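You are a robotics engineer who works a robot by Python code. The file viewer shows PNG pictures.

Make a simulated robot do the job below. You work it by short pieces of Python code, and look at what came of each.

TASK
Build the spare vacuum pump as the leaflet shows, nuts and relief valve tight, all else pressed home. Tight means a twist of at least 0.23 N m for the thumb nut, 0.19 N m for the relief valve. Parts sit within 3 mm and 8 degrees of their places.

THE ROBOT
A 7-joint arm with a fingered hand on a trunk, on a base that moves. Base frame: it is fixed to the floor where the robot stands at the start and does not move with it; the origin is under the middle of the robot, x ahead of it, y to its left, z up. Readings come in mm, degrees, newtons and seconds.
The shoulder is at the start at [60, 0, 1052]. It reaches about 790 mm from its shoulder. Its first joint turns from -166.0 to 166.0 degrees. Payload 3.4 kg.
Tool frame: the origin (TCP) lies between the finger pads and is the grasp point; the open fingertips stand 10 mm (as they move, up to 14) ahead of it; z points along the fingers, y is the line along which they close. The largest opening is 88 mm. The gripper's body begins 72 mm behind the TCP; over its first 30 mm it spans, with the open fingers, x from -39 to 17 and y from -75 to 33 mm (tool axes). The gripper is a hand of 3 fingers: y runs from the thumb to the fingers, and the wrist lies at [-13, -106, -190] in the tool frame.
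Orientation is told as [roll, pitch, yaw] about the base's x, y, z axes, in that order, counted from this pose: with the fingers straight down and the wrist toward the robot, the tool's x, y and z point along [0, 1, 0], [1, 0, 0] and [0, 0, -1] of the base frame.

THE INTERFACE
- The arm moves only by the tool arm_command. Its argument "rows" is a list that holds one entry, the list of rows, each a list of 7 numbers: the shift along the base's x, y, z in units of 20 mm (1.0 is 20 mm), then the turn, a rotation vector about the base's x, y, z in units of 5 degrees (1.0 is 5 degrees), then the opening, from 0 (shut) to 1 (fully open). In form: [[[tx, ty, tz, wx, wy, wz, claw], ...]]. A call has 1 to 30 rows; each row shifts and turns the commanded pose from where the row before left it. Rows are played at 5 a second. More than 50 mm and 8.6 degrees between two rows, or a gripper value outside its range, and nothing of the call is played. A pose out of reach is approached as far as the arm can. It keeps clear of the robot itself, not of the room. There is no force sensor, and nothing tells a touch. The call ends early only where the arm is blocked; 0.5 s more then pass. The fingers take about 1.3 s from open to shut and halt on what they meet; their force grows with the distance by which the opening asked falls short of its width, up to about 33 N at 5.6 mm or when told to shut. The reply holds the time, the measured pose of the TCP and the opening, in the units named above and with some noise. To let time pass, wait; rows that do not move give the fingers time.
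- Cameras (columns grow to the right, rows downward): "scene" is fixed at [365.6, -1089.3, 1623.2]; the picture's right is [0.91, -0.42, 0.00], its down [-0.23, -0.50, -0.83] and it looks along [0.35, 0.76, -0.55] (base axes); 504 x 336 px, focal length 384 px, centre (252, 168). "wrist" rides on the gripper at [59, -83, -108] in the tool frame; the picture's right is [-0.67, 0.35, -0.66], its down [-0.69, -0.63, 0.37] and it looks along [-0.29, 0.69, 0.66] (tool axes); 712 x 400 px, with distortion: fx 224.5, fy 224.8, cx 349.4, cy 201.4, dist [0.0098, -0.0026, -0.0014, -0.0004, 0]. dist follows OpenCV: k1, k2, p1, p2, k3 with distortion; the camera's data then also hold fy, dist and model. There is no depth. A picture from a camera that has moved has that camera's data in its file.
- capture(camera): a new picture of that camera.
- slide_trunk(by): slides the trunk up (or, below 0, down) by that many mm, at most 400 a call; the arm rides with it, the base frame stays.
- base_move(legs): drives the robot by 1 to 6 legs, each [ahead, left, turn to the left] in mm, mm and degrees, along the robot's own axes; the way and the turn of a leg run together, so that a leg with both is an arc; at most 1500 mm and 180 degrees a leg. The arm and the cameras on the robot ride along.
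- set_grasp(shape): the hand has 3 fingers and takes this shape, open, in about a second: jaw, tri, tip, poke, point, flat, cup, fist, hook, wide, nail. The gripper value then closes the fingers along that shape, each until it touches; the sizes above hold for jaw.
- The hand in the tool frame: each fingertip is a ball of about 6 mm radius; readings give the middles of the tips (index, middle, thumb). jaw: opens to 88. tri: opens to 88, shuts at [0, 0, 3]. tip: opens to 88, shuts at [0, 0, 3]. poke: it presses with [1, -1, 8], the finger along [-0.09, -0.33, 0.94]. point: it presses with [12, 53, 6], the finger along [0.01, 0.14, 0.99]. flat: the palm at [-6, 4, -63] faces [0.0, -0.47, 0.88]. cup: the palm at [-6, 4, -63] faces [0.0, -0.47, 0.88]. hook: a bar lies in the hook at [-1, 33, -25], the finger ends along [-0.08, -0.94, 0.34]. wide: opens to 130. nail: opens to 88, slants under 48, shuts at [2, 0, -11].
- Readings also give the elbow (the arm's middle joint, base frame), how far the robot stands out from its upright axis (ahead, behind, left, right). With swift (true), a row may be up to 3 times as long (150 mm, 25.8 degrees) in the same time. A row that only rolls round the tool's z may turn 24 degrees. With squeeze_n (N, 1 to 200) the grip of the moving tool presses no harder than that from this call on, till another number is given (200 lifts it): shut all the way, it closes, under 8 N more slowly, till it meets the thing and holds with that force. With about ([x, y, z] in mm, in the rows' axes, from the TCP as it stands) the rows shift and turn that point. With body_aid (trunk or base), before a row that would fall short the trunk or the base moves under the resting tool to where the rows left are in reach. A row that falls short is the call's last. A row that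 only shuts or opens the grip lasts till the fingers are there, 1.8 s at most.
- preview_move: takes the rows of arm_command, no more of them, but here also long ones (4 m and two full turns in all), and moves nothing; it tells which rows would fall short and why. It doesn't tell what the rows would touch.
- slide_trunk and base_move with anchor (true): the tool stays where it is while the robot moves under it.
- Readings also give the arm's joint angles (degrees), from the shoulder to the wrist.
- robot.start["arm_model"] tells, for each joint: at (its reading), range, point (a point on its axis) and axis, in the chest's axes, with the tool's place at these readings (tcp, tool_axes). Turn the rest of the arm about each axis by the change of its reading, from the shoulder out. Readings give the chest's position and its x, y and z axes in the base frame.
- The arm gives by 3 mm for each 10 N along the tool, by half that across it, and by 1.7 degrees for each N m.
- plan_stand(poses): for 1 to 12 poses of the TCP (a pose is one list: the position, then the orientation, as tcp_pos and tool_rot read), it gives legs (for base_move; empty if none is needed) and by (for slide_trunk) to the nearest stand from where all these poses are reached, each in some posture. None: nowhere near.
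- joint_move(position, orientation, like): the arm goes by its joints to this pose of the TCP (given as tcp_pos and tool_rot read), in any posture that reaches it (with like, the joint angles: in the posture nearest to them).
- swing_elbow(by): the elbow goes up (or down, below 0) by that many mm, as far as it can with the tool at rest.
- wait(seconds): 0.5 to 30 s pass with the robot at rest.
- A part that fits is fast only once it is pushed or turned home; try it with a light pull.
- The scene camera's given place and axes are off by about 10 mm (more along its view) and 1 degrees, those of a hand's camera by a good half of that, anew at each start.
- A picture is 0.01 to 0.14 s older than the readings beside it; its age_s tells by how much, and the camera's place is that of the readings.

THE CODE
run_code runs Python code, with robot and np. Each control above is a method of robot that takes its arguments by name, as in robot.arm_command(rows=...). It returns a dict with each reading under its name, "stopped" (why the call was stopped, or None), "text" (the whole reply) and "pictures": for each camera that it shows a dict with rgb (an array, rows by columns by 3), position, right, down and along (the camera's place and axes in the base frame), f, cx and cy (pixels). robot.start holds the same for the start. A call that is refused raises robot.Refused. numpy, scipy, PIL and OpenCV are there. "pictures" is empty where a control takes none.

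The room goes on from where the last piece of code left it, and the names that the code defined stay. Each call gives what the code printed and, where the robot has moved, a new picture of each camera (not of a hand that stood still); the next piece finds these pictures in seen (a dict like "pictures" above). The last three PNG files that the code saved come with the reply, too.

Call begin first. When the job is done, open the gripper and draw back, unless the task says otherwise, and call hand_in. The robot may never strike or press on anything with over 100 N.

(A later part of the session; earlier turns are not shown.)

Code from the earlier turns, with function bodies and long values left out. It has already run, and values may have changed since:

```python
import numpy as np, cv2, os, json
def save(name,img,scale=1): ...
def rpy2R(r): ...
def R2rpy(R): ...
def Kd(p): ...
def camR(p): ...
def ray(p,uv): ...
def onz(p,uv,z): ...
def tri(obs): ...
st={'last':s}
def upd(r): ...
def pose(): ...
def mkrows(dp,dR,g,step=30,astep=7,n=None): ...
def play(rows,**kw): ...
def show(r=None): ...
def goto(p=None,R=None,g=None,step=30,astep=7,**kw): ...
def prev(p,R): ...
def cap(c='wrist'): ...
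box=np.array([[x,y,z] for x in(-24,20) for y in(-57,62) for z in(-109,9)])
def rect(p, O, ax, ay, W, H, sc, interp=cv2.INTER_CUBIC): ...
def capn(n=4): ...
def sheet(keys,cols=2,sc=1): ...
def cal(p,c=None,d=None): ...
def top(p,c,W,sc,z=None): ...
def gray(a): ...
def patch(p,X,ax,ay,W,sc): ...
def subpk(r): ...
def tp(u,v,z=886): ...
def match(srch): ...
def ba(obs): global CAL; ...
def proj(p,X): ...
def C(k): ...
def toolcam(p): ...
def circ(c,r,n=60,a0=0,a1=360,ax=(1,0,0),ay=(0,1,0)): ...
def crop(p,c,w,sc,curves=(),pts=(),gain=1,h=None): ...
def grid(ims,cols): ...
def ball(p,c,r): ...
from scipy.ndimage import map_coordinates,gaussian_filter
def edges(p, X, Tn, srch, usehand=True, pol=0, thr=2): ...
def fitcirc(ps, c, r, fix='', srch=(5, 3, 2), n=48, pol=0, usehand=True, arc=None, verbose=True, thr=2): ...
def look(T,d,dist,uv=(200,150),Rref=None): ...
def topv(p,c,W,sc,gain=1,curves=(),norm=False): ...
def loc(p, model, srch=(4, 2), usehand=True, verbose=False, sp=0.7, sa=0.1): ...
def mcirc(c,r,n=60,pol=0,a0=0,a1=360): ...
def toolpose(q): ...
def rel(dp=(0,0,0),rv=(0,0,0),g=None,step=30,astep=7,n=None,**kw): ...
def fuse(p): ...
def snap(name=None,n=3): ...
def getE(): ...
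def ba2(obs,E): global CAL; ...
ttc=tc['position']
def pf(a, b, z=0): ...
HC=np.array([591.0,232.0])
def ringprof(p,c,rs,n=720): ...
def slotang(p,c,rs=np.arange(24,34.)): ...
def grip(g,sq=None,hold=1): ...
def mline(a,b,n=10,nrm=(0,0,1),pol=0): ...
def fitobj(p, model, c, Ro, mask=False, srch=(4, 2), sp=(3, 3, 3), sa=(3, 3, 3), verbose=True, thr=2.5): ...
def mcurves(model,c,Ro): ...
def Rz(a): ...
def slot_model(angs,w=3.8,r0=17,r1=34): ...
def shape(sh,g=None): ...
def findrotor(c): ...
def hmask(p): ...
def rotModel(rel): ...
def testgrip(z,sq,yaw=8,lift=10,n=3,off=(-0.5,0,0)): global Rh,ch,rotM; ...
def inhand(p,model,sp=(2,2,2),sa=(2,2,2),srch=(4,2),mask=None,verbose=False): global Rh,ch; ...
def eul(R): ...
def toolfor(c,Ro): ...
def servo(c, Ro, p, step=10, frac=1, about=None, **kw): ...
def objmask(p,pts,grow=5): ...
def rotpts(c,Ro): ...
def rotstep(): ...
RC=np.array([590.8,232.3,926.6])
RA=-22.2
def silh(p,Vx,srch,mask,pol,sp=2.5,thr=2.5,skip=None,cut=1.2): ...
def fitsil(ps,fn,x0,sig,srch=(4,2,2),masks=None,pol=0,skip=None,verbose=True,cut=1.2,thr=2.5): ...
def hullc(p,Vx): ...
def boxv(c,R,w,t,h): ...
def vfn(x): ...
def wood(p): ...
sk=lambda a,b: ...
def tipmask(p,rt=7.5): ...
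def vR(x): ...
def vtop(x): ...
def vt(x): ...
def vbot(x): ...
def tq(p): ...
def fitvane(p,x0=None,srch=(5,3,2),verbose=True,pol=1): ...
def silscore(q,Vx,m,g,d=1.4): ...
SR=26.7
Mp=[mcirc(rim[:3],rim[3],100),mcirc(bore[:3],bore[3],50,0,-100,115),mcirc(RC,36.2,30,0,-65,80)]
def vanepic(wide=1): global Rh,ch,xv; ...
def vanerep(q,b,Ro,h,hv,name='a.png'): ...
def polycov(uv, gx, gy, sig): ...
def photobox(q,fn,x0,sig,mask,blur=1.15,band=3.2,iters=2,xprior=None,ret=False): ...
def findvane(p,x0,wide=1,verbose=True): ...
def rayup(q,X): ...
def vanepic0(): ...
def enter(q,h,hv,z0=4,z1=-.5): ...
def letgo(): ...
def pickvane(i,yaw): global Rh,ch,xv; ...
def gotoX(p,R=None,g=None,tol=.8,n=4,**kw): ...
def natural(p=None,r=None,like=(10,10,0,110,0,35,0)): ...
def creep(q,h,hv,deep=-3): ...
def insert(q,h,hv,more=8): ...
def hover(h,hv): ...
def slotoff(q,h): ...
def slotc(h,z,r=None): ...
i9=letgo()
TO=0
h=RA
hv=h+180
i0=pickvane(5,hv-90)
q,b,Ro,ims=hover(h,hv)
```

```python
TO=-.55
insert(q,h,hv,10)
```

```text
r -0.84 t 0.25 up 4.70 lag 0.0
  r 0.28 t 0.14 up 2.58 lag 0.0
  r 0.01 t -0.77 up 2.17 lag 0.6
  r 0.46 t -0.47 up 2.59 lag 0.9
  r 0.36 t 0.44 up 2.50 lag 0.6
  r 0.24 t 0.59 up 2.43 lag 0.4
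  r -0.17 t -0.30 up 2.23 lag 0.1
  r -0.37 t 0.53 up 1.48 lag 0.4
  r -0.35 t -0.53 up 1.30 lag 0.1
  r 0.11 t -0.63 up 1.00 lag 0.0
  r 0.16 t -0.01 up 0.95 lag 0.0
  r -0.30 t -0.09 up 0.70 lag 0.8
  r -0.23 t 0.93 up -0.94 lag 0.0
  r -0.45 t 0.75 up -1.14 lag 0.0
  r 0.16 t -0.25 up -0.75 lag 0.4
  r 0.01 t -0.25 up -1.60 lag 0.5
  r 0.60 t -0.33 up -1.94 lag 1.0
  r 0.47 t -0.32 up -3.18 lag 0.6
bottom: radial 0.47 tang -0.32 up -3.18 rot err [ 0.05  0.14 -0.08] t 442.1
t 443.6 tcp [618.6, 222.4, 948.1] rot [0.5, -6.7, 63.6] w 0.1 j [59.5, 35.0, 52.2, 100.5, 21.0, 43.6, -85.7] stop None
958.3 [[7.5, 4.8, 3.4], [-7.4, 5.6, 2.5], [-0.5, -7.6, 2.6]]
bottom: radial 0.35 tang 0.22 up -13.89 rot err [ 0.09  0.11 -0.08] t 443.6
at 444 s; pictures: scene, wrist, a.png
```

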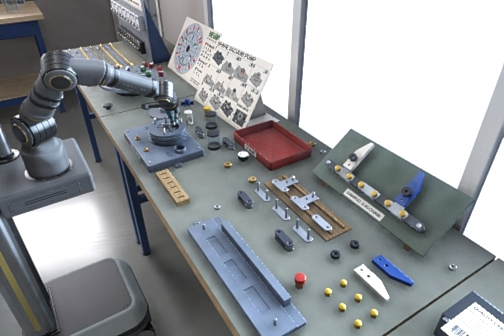

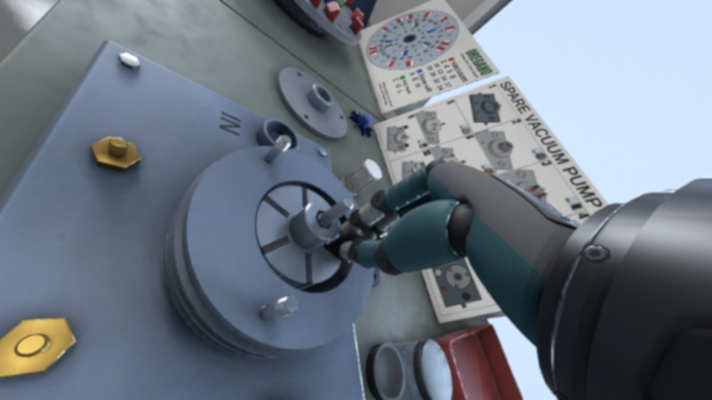

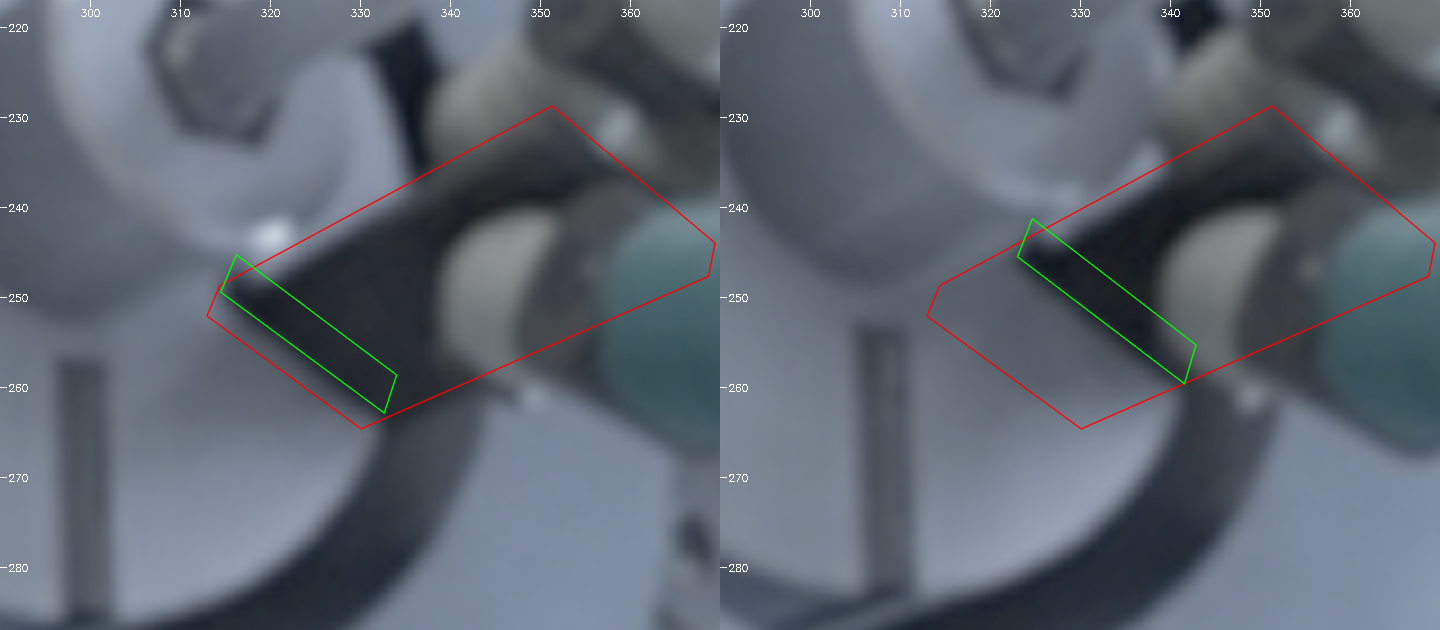

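```python
rel([0,0,-1.5],step=2);i9=letgo();TO=0
goto([600,200,1060],[0,0,30]);natural([640,180,1040],[0,0,8]);grip(1,hold=0)
qs=[]
for n,yaw in[('h3',8),('h4',55)]:
    R=rpy2R([0,0,yaw]);p=np.array([*HC,1110])-R@ttc+R@[0,-12,0]
    goto(p,R);qs.append(loc(snap(n,5),Mp,sp=.45,sa=.05,verbose=True))
save('a.png',grid([topv(q,[*RC[:2],926],96,8,gain=1.4) for q in qs],2))
```

```text
grip 9.6 [[7.3, 12.0, 3.6], [-6.5, 12.5, 3.2], [0.1, -12.6, 3.4]] [618.6, 222.2, 946.3]
t 450.3 tcp [640.3, 179.6, 1040.2] rot [0.1, -0.2, 8.0] w 9.5 j [22.4, 7.4, 11.8, 103.3, 9.9, 33.3, -17.8] stop None
grip 86.9 [[7.6, 45.8, 4.2], [-7.7, 50.1, 4.3], [-0.2, -50.4, 0.8]] [640.3, 179.7, 1040.3]
  loc [-0.8  -0.16  0.03 -0.01  0.03 -0.  ] n 130 inl 117 med 0.1
  loc [-0.46  0.07 -0.21 -0.    0.01  0.  ] n 131 inl 112 med 0.1
at 455 s; pictures: scene, wrist, a.png
```

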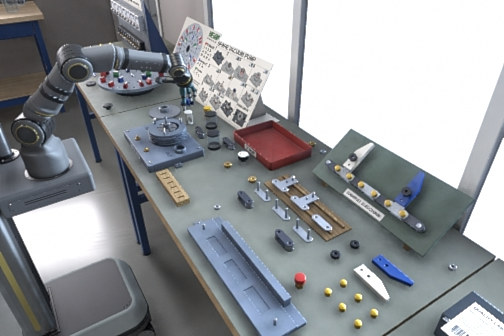

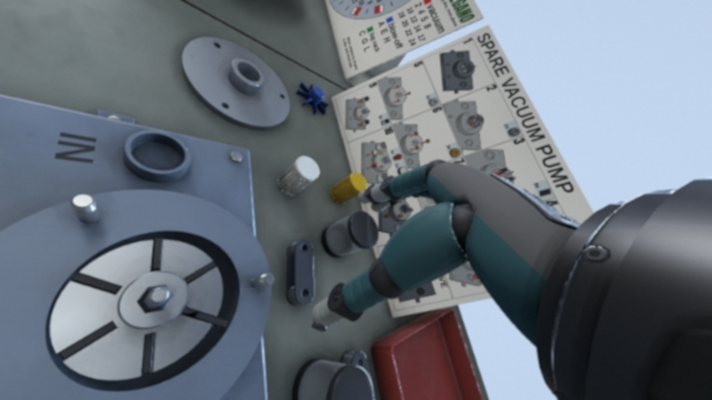

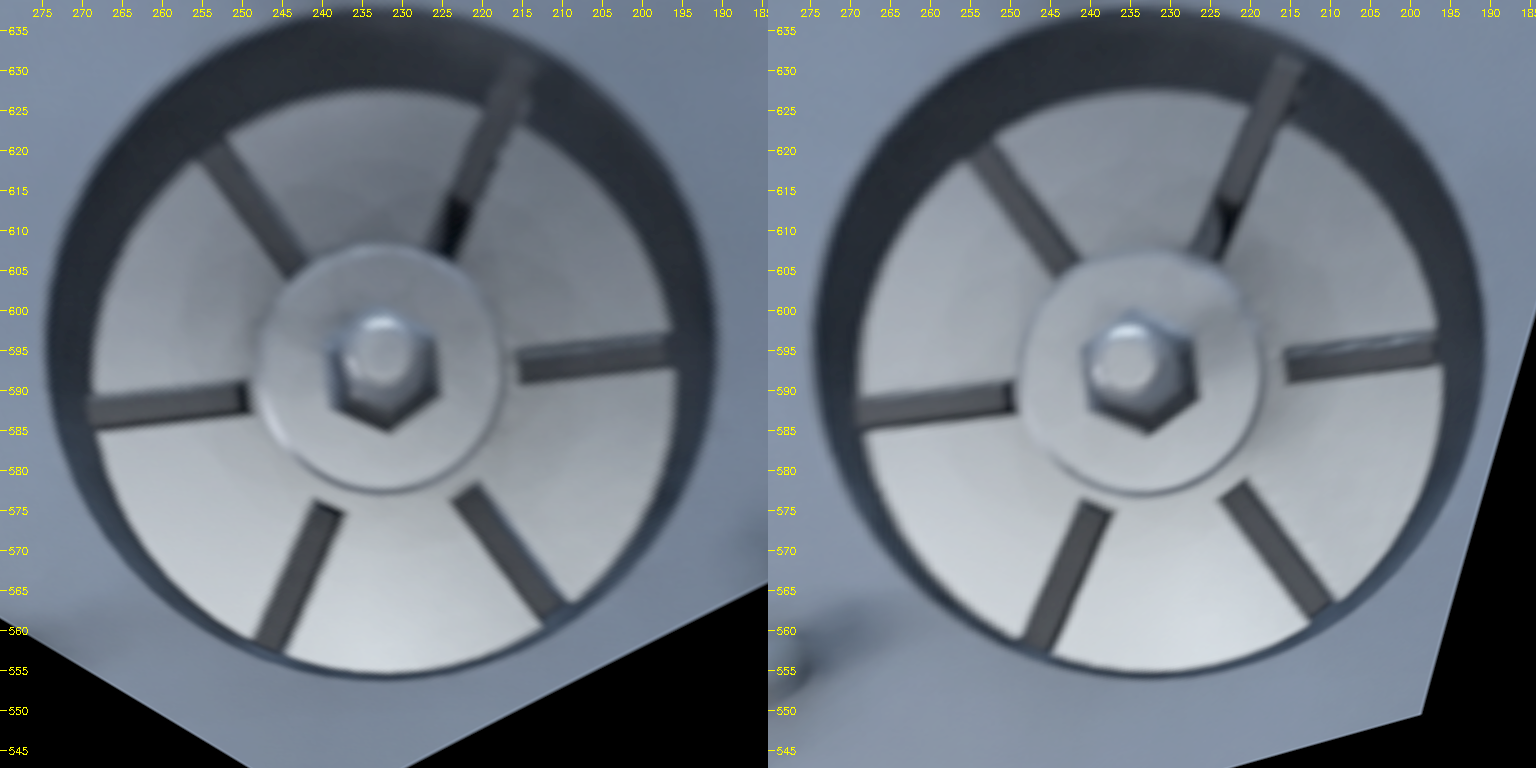

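```python
h=RA;T=slotc(h,926,33);qs=[]
for n,az,el,yaw in[('k1',60,40,80),('k2',-100,40,-70),('k3',-10,45,10)]:
    d=np.array([np.cos(np.radians(az))*np.cos(np.radians(el)),np.sin(np.radians(az))*np.cos(np.radians(el)),-np.sin(np.radians(el))])
    p,R=look(T,d,150,(215,170),[0,0,yaw]);H=p+box@R.T;print(p,R2rpy(R),H[:,2].min())
    if H[:,2].min()<975:p[2]+=975-H[:,2].min()
    t=prev(p,R)
    if 'every row' not in t:print(t[:150]);continue
    P=pose()[0];goto([P[0],P[1],1040]);goto(p+[0,0,30],R);goto(p,R);qs.append(loc(snap(n,5),Mp,sp=.45,sa=.05,verbose=True))
sl=RC+np.array([[17,-2,0],[36,-2,0],[36,2,0],[17,2,0],[17,-2,0]])@Rz(h).T
save('a.png',grid([crop(q,T,70,10,gain=1.7) for q in qs]+[crop(q,T,70,10,[sl],gain=1.7) for q in qs[:1]],2))
```

```text
[699.45 188.65 974.64] [-18.49 -20.81  67.84] 940.4774824780156
  loc [ 0.13 -0.25 -0.14 -0.01 -0.02 -0.01] n 124 inl 106 med 0.17
[543.2  213.92 983.39] [-25.06 -19.54 -84.61] 948.6570954653185
  loc [ 0.68  1.16 -0.04  0.03  0.01  0.  ] n 144 inl 111 med 0.16
[623.91 135.59 974.31] [-18.43 -15.77  -1.59] 944.515706049184
  loc [-0.35 -0.26 -0.06 -0.01  0.02 -0.  ] n 128 inl 121 med 0.13
at 470 s; pictures: scene, wrist, a.png
```

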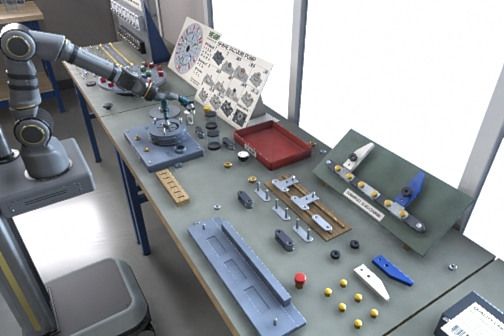

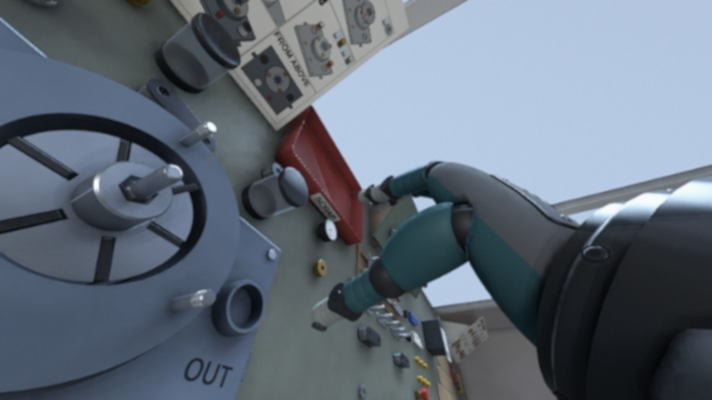

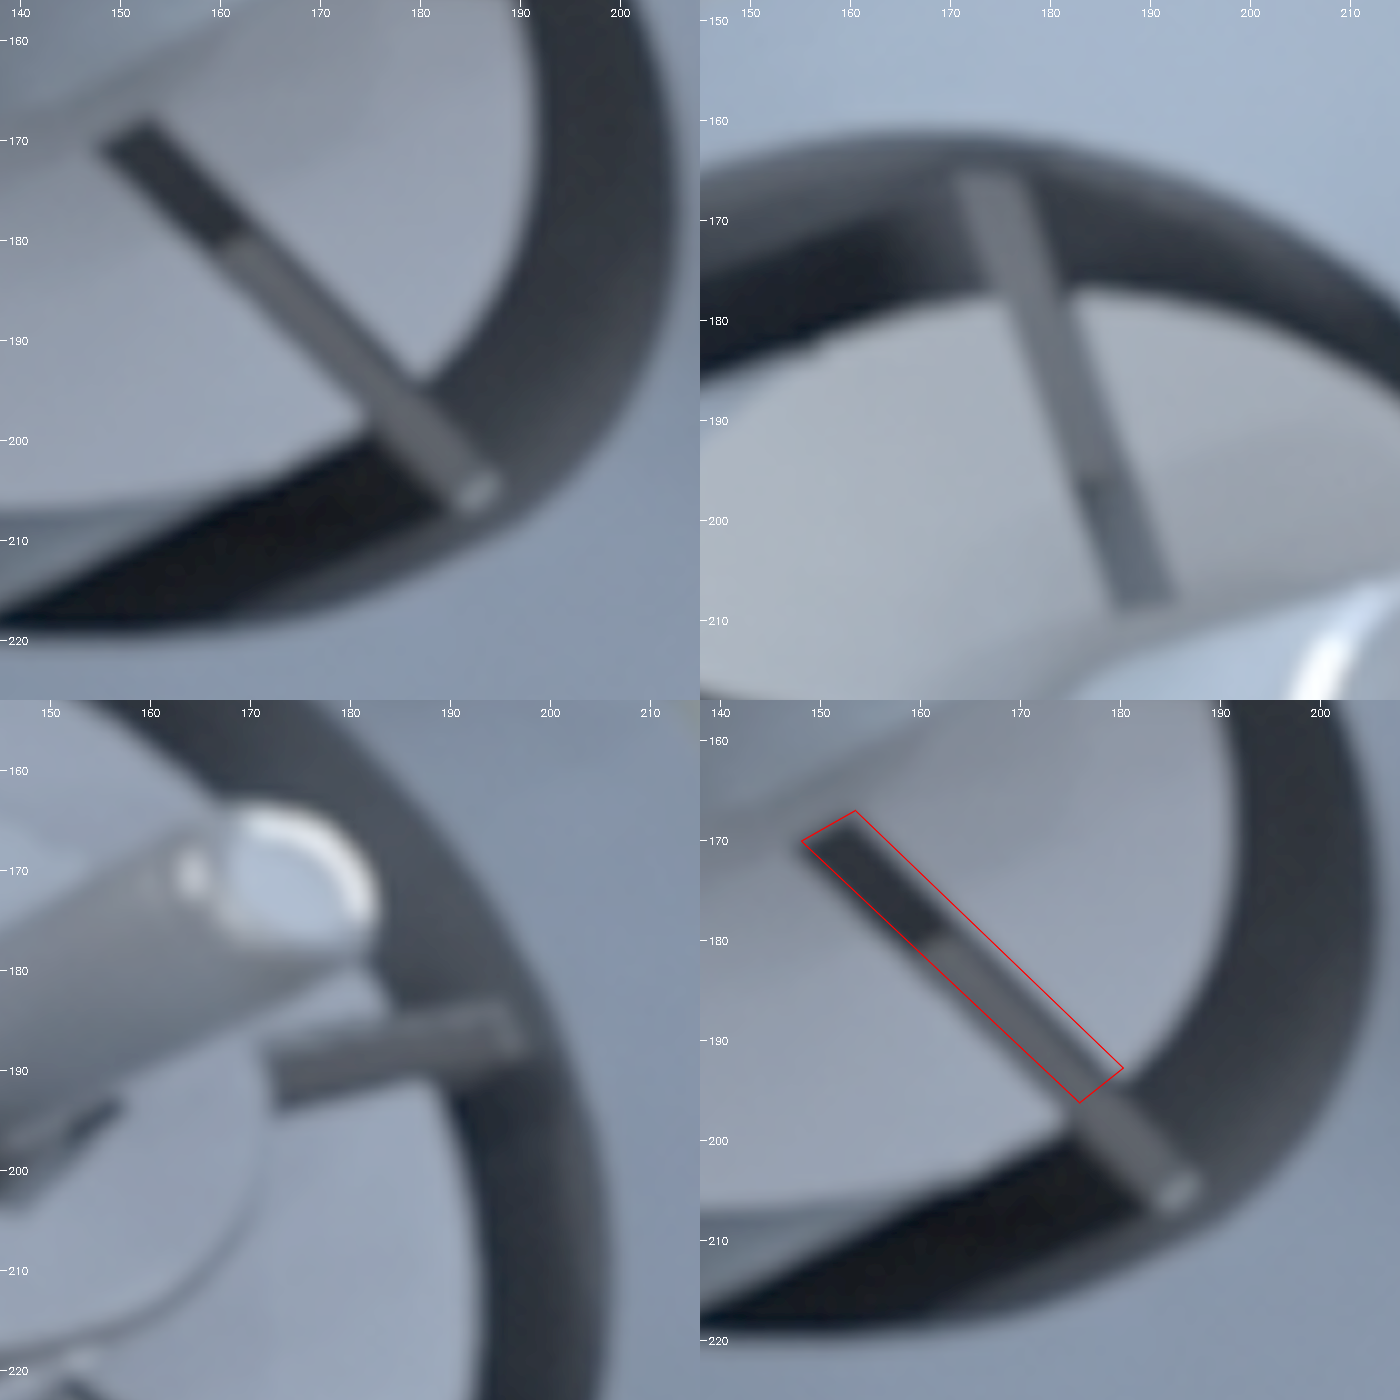

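```python
P=pose()[0];goto([P[0],P[1],1050]);goto([620,200,1050],[0,0,30]);natural([630,215,1040],[0,0,67.8],like=(20,25,10,90,35,60,-80))
shape('poke');print(st['last']['fingertips'],st['last']['grip_width'])
p=snap();P,Rr=toolpose(p)
save('a.png',crop(p,(375,245),170,5,[ball(p,P+Rr@t,6) for t in np.array(p['tips'])],[P+Rr@[1,-1,8]],h=130))
```

```text
t 479.0 tcp [629.2, 215.0, 1039.7] rot [0.0, 0.1, 67.9] w 86.9 j [25.7, 22.7, 12.5, 83.2, 33.4, 67.4, -85.7] stop None
[[2.1, 5.6, 4.3], [-7.5, -1.9, -33.9], [10.5, 2.4, -33.7]] 0.2
at 481 s; pictures: scene, wrist, a.png
```

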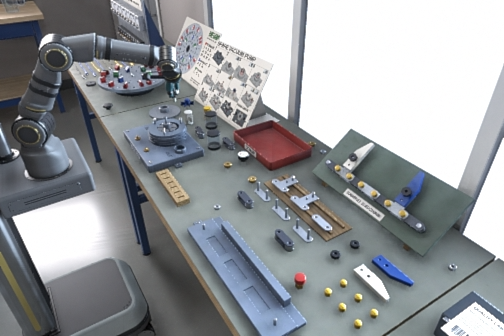

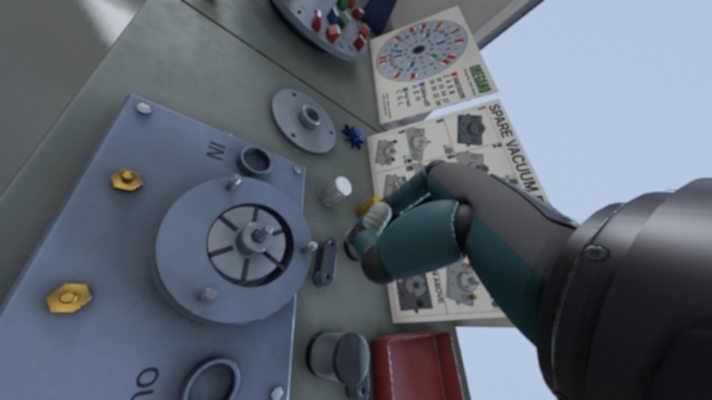

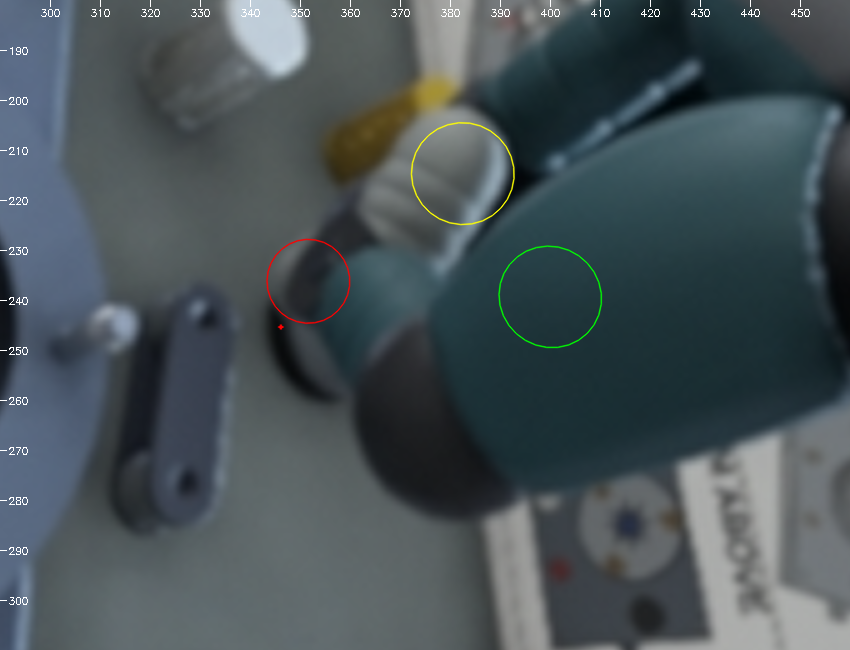

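```python
shape('point');r=upd(robot.wait(seconds=1));print(r['fingertips'])
tip=np.array(r['fingertips'][0]);R=rpy2R([0,0,67.8])
T=slotc(h,926.3,43.5)
goto(T+[0,0,70]-R@tip,R);gotoX(T+[0,0,14]-R@tip,R,step=15)
def hmask(p):
    m=np.zeros((400,712),np.uint8);q=toolcam(p)
    cv2.fillPoly(m,[np.array([(380,290),(372,255),(392,222),(375,215),(385,172),(430,152),(500,168),(575,212),(712,165),(712,400),(535,400),(528,340),(470,275),(400,305)])],1)
    for t,b in zip(p['tips'],[(400,185),(415,195),(392,275)]):
        uv=proj(q,np.array(t));cv2.line(m,tuple(int(v) for v in uv),b,1,22 if b[1]<250 else 26)
        if b[1]>250:cv2.line(m,(int(uv[0])+10,int(uv[1])+4),b,1,34)
    if p['tips'][2][2]<-20:cv2.circle(m,(385,245),48,1,-1)
    return m
def locp(n=3,model=None,verbose=False):
    p=snap(n=n);return loc(p,model or Mp,usehand=hmask(p),sp=.45,sa=.05,verbose=verbose)
q=locp(verbose=True);P,Rr=toolpose(q);print(q['tips'],Rz(h).T@(P+Rr@q['tips'][0]-T))
save('a.png',crop(q,T,110,8,[ball(q,P+Rr@q['tips'][0],5),sl],[T],gain=1.5))
```

```text
[[10.2, 48.4, 1.8], [-7.8, -5.6, -49.0], [14.7, 25.9, -23.0]]
  loc [-0.57 -0.2  -0.17 -0.01  0.02  0.01] n 128 inl 106 med 0.25
[[10.2, 48.4, 1.8], [-7.8, -5.6, -49.0], [14.7, 25.9, -23.0]] [ 0.54 -0.84 14.39]
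at 490 s; pictures: scene, wrist, a.png
```

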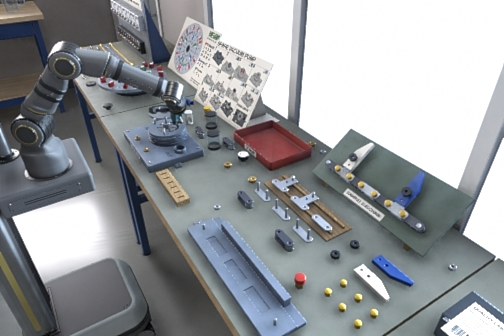

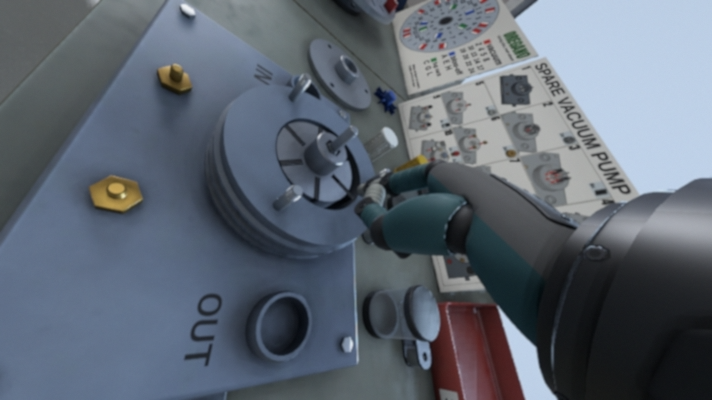

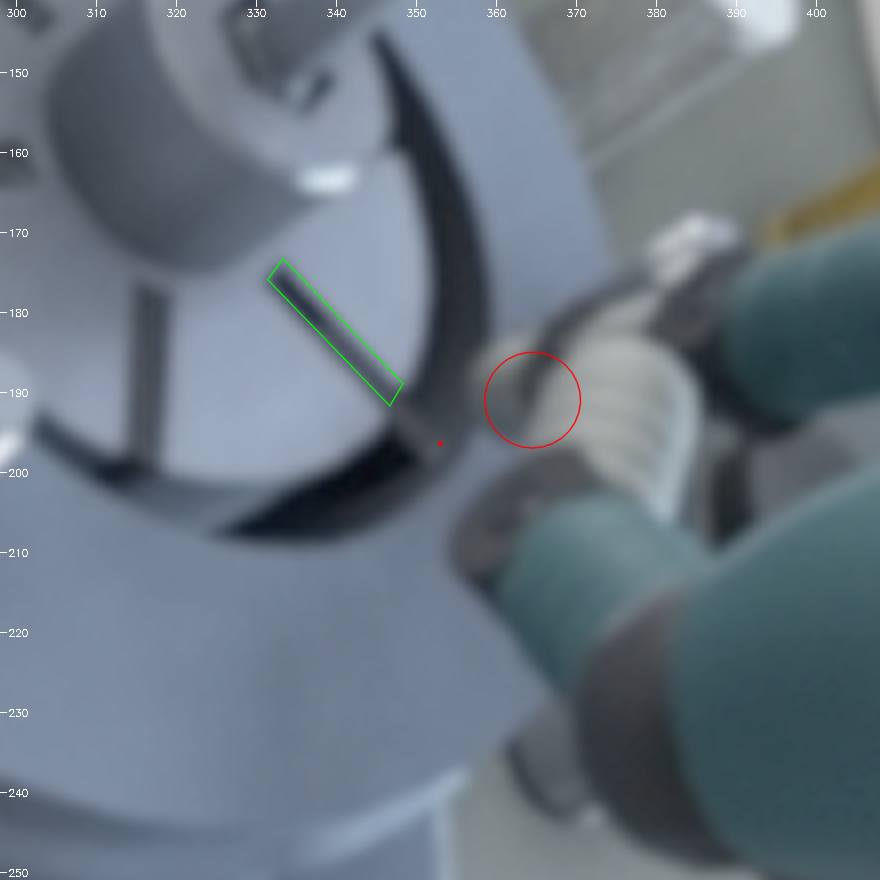

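```python
tip=np.array([11.8,48.5,2.]);A=Rz(h)
def tipto(X,n=2,step=3):
    for i in range(n):
        q=locp(2);P,Rr=toolpose(q);e=X-(P+Rr@tip)
        if np.linalg.norm(e)<.4:break
        rel(e,step=step)
tipto(T+[0,0,8],3)
zc=8
for i in range(4):
    rel([0,0,-1.]);zc-=1;q=locp(2);P,Rr=toolpose(q);print(zc,A.T@(P+Rr@tip-T),q['tips'][0])
ims=[crop(q,T,80,8,[sl],[T],gain=1.6)]
for i in range(3):
    rel(A@[-3.3,0,0],step=1);q=locp(2);P,Rr=toolpose(q);print(A.T@(P+Rr@tip-T),q['tips'][0])
ims.append(crop(q,T,80,8,[sl],[T],gain=1.6))
rel([0,0,20],step=6);q=locp();ims.append(crop(q,T,80,8,[sl],[T],gain=1.6));save('a.png',grid(ims,2))
```

```text
7 [-0.19 -0.49  7.38] [10.2, 48.4, 1.8]
6 [-0.45 -0.08  6.03] [10.2, 48.4, 1.8]
5 [-0.62 -0.12  4.86] [12.3, 52.8, 0.4]
4 [-0.75  0.06  3.68] [12.0, 51.9, -0.3]
[-3.47  0.24  3.74] [11.5, 52.0, -1.6]
[-8.06  0.2   4.27] [11.5, 52.0, -1.6]
[-10.73  -0.54   3.44] [11.5, 52.0, -1.6]
at 500 s; pictures: scene, wrist, a.png
```

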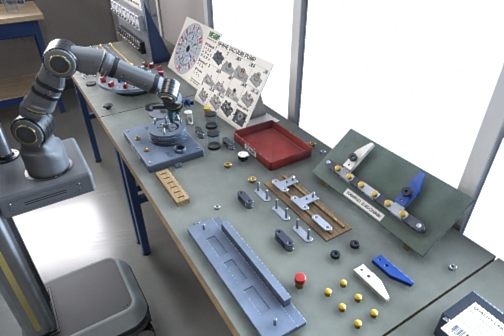

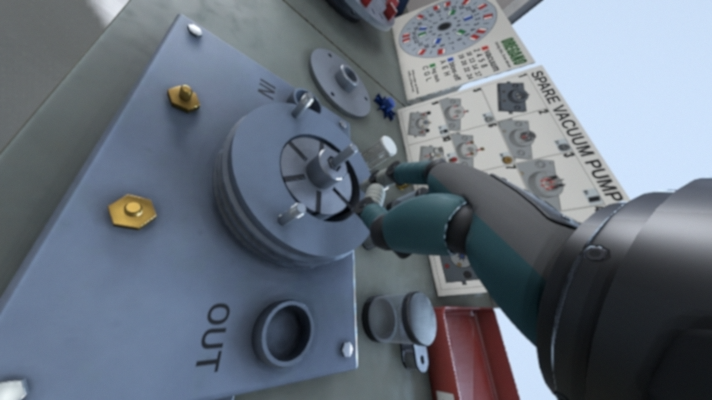

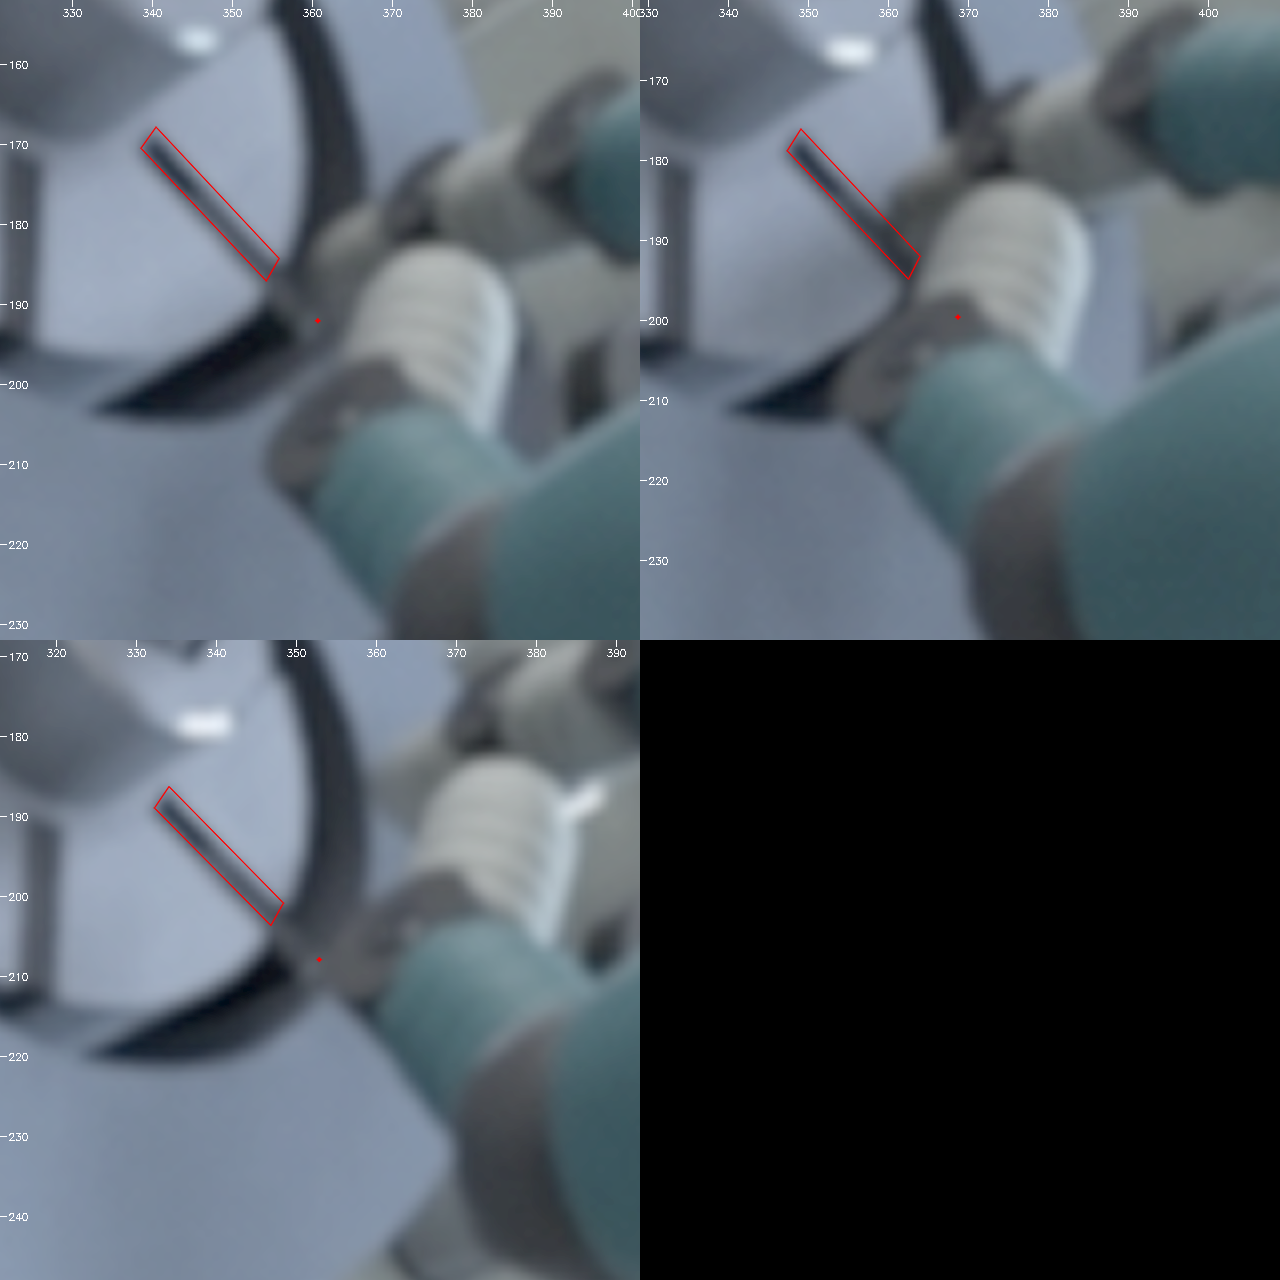

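```python
print(st['last']['fingertips']);tip=np.array([11.9,52.1,-.3])
tipto(T+[0,0,8.5],3,step=5);q=locp();P,Rr=toolpose(q)
ims=[crop(q,T,80,8,[sl,ball(q,P+Rr@tip,5.5)],[T],gain=1.6)]
zc=8.5
for i in range(5):
    rel([0,0,-1.]);zc-=1;q=locp(2);P,Rr=toolpose(q);print(zc,A.T@(P+Rr@tip-T),q['tips'][0])
ims.append(crop(q,T,80,8,[sl],[T],gain=1.6))
for i in range(3):
    rel(A@[-3.3,0,0],step=1);q=locp(2);P,Rr=toolpose(q);print(A.T@(P+Rr@tip-T),q['tips'][0])
ims.append(crop(q,T,80,8,[sl],[T],gain=1.6))
rel([0,0,8],step=4);rel(A@[8,0,6]);q=locp();ims.append(crop(q,T,80,8,[sl],[T],gain=1.6));save('a.png',grid(ims,2))
```

```text
[[11.5, 52.0, -1.6], [-7.8, -5.6, -49.0], [14.7, 25.9, -23.0]]
7.5 [0.12 0.17 6.87] [11.5, 52.0, -1.6]
6.5 [-0.08  0.26  5.89] [11.5, 52.0, -1.6]
5.5 [-0.27  0.26  5.  ] [11.5, 52.0, -1.6]
4.5 [-0.79  0.42  4.71] [11.0, 53.3, 0.1]
3.5 [-0.39  0.62  3.95] [12.9, 52.8, -0.6]
[-3.12 -0.21  3.03] [11.2, 53.7, -1.5]
[-5.17  0.61  3.95] [11.3, 52.7, -0.5]
[-6.75  0.56  4.29] [9.4, 52.1, 0.3]
at 511 s; pictures: scene, wrist, a.png
```

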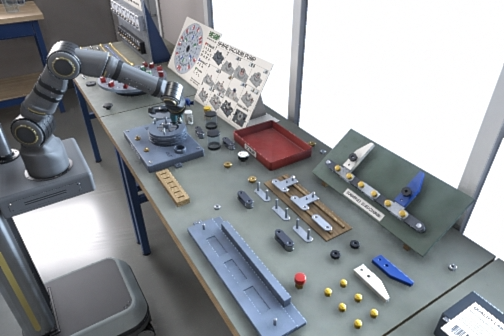

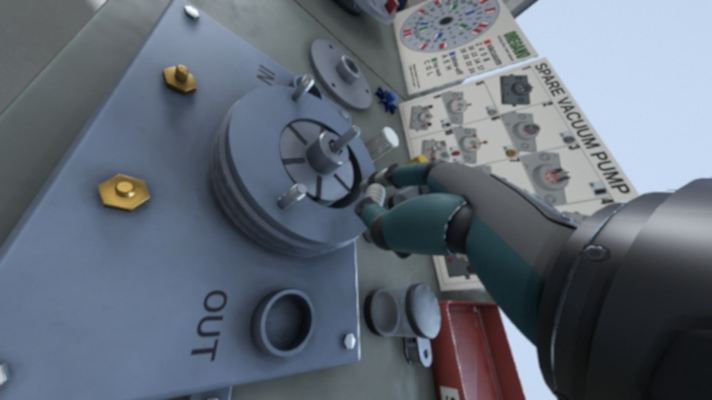

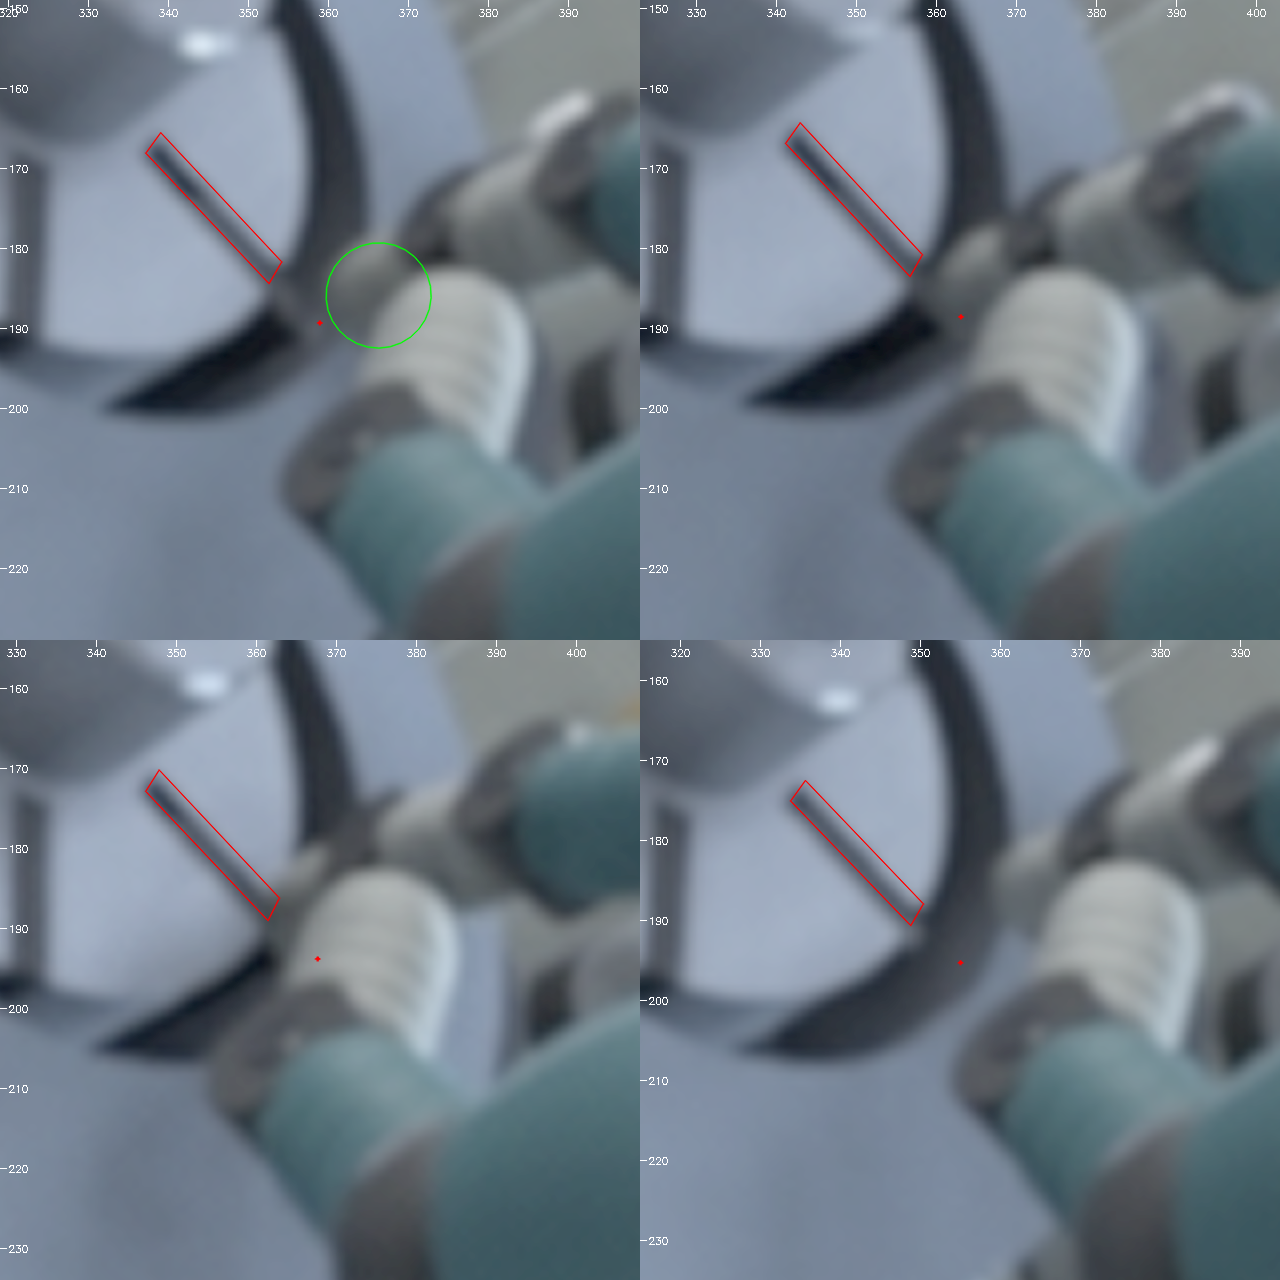

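```python
T=slotc(h,926.3,41.)
tipto(T+[0,0,7],3,step=4)
rel([0,0,-3.7],step=1);q=locp(2);P,Rr=toolpose(q);print(A.T@(P+Rr@tip-T),q['tips'][0])
for i in range(2):
    rel(A@[-3.5,0,.3],step=1);q=locp(2);P,Rr=toolpose(q);print(A.T@(P+Rr@tip-T),q['tips'][0])
rel([0,0,6],step=2);rel(A@[10,0,12]);q=locp();save('a.png',grid([crop(q,T,80,8,gain=1.6),topv(q,[*RC[:2],926],96,6.6,gain=1.4)],2))
```

```text
[-0.34 -0.77  3.27] [12.4, 52.3, -0.1]
[-3.45  0.5   4.7 ] [11.3, 51.9, -0.6]
[-4.41  0.13  4.69] [10.6, 53.0, -0.2]
at 520 s; pictures: scene, wrist, a.png
```

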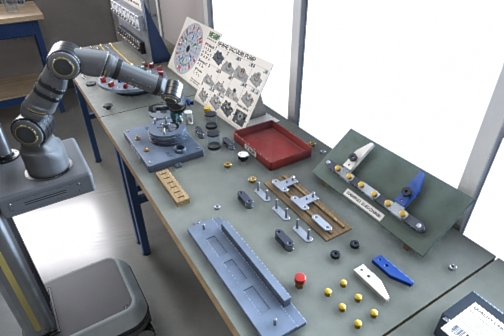

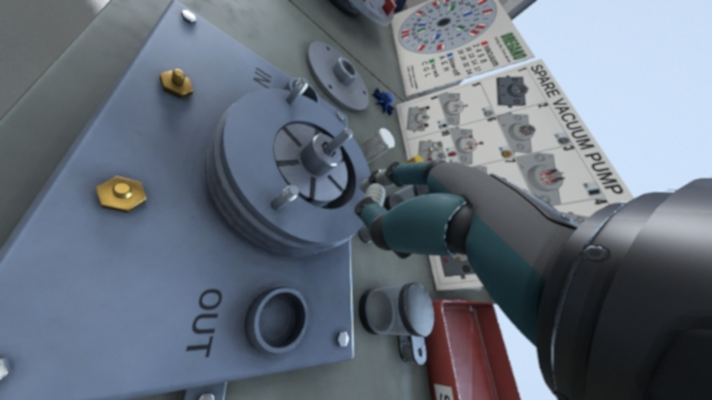

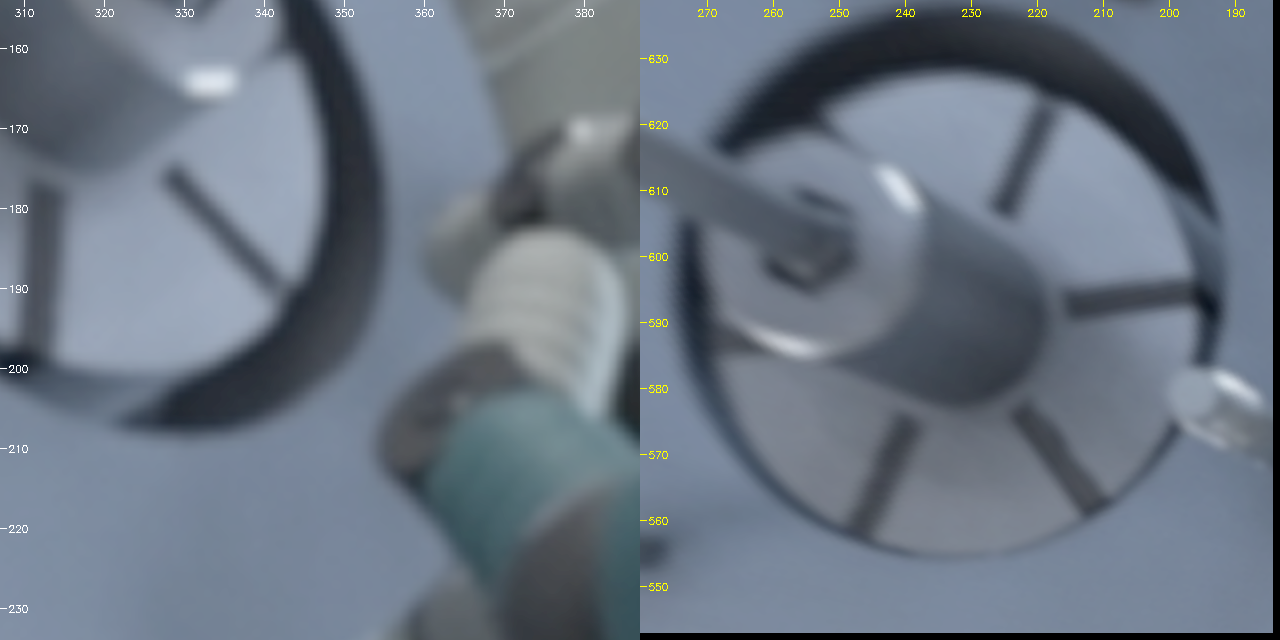

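```python
P=pose()[0];goto([P[0],P[1],1030]);shape('tri',.47);tips3=np.array(st['last']['fingertips']);print(tips3)
ty=abs(tips3[2,1])
def pressat(X,tipv,R,over=3.,hover=5,lift=40):
    # X: surface point, tipv: fingertip centre in the tool frame
    pt=X+[0,0,5.5]-R@tipv
    goto([pt[0],pt[1],pt[2]+lift],R);gotoX(pt+[0,0,hover],R,step=15);z=pose()[0][2]
    r=rel([0,0,-(hover+over)],step=2);r=upd(robot.wait(seconds=.5));print('lag %.1f'%(r['tcp_pos'][2]-(z-hover-over)),r['fingertips'])
    rel([0,0,over+3],step=3);rel([0,0,lift],step=20)
for hh,yaw,f in[(RA+300,RA+120,2),(RA+240,RA+60,2),(RA+60,RA+60,0),(RA,RA,0),(RA+180,RA,2),(RA+120,RA-60,2)]:
    R=rpy2R([0,-3,yaw]) if f==2 else rpy2R([-5,3,yaw])
    tv=np.array([0,-ty,2.8]) if f==2 else np.array([7.2,ty-.5,3.3])
    print(round(hh),[round((R@t)[2],1) for t in tips3],end=' ')
    pressat(slotc(hh,926,26.5),tv,R,lift=25)
goto([600,200,1060],[0,0,0]);natural([640,180,1040],[0,0,8]);grip(1,hold=0)
qs=[]
for n,yaw in[('h3',8),('h4',55)]:
    R=rpy2R([0,0,yaw]);p=np.array([*HC,1110])-R@ttc+R@[0,-12 if yaw>20 else 8,0]
    goto(p,R);qs.append(loc(snap(n,5),Mp,sp=.45,sa=.05,verbose=True))
save('a.png',grid([topv(q,[*RC[:2],926],96,8,gain=1.4) for q in qs],2))
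```

```text
grip 40.2 [[6.8, 26.7, 3.9], [-6.7, 27.3, 3.8], [0.0, -26.2, 2.3]] [622.3, 164.3, 1030.4]
[[  6.8  26.7   3.9]
 [ -6.7  27.3   3.8]
 [  0.  -26.2   2.3]]
278 [np.float64(-2.5), np.float64(-2.4), np.float64(-3.7)] lag 5.8 [[6.8, 26.7, 3.9], [-6.7, 27.3, 3.8], [0.3, -27.7, 2.7]]
218 [np.float64(-2.5), np.float64(-2.4), np.float64(-3.7)] lag 4.9 [[6.8, 26.7, 3.9], [-6.7, 27.3, 3.8], [0.2, -26.8, 2.0]]
38 [np.float64(-5.9), np.float64(-4.6), np.float64(-0.9)] lag 3.9 [[7.4, 26.0, 3.6], [-6.7, 27.3, 3.8], [-0.1, -27.1, 4.0]]
-22 [np.float64(-5.9), np.float64(-4.6), np.float64(-0.9)] lag 5.1 [[6.6, 25.7, 2.8], [-6.7, 27.3, 3.8], [-0.1, -27.1, 4.0]]
158 [np.float64(-2.5), np.float64(-2.4), np.float64(-3.7)] lag 5.5 [[7.1, 27.5, 3.2], [-6.7, 27.3, 3.8], [-0.5, -26.1, 1.7]]
98 [np.float64(-2.5), np.float64(-2.4), np.float64(-3.7)] lag 6.8 [[7.1, 27.5, 3.2], [-6.7, 27.3, 3.8], [0.4, -27.2, 3.4]]
t 579.2 tcp [640.2, 180.4, 1039.2] rot [0.0, 0.0, 7.8] w 41.5 j [26.9, 7.5, 16.7, 103.4, 8.1, 33.2, -16.2] stop None
grip 87.4 [[6.8, 48.5, 2.9], [-7.3, 49.8, 2.7], [-0.6, -49.7, 0.6]] [639.6, 179.8, 1039.3]
  loc [ 0.33 -0.51  0.15 -0.02 -0.01  0.  ] n 120 inl 117 med 0.09
  loc [-0.06 -0.13  0.17 -0.01 -0.    0.  ] n 131 inl 121 med 0.09
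at 584 s; pictures: scene, wrist, a.png
```

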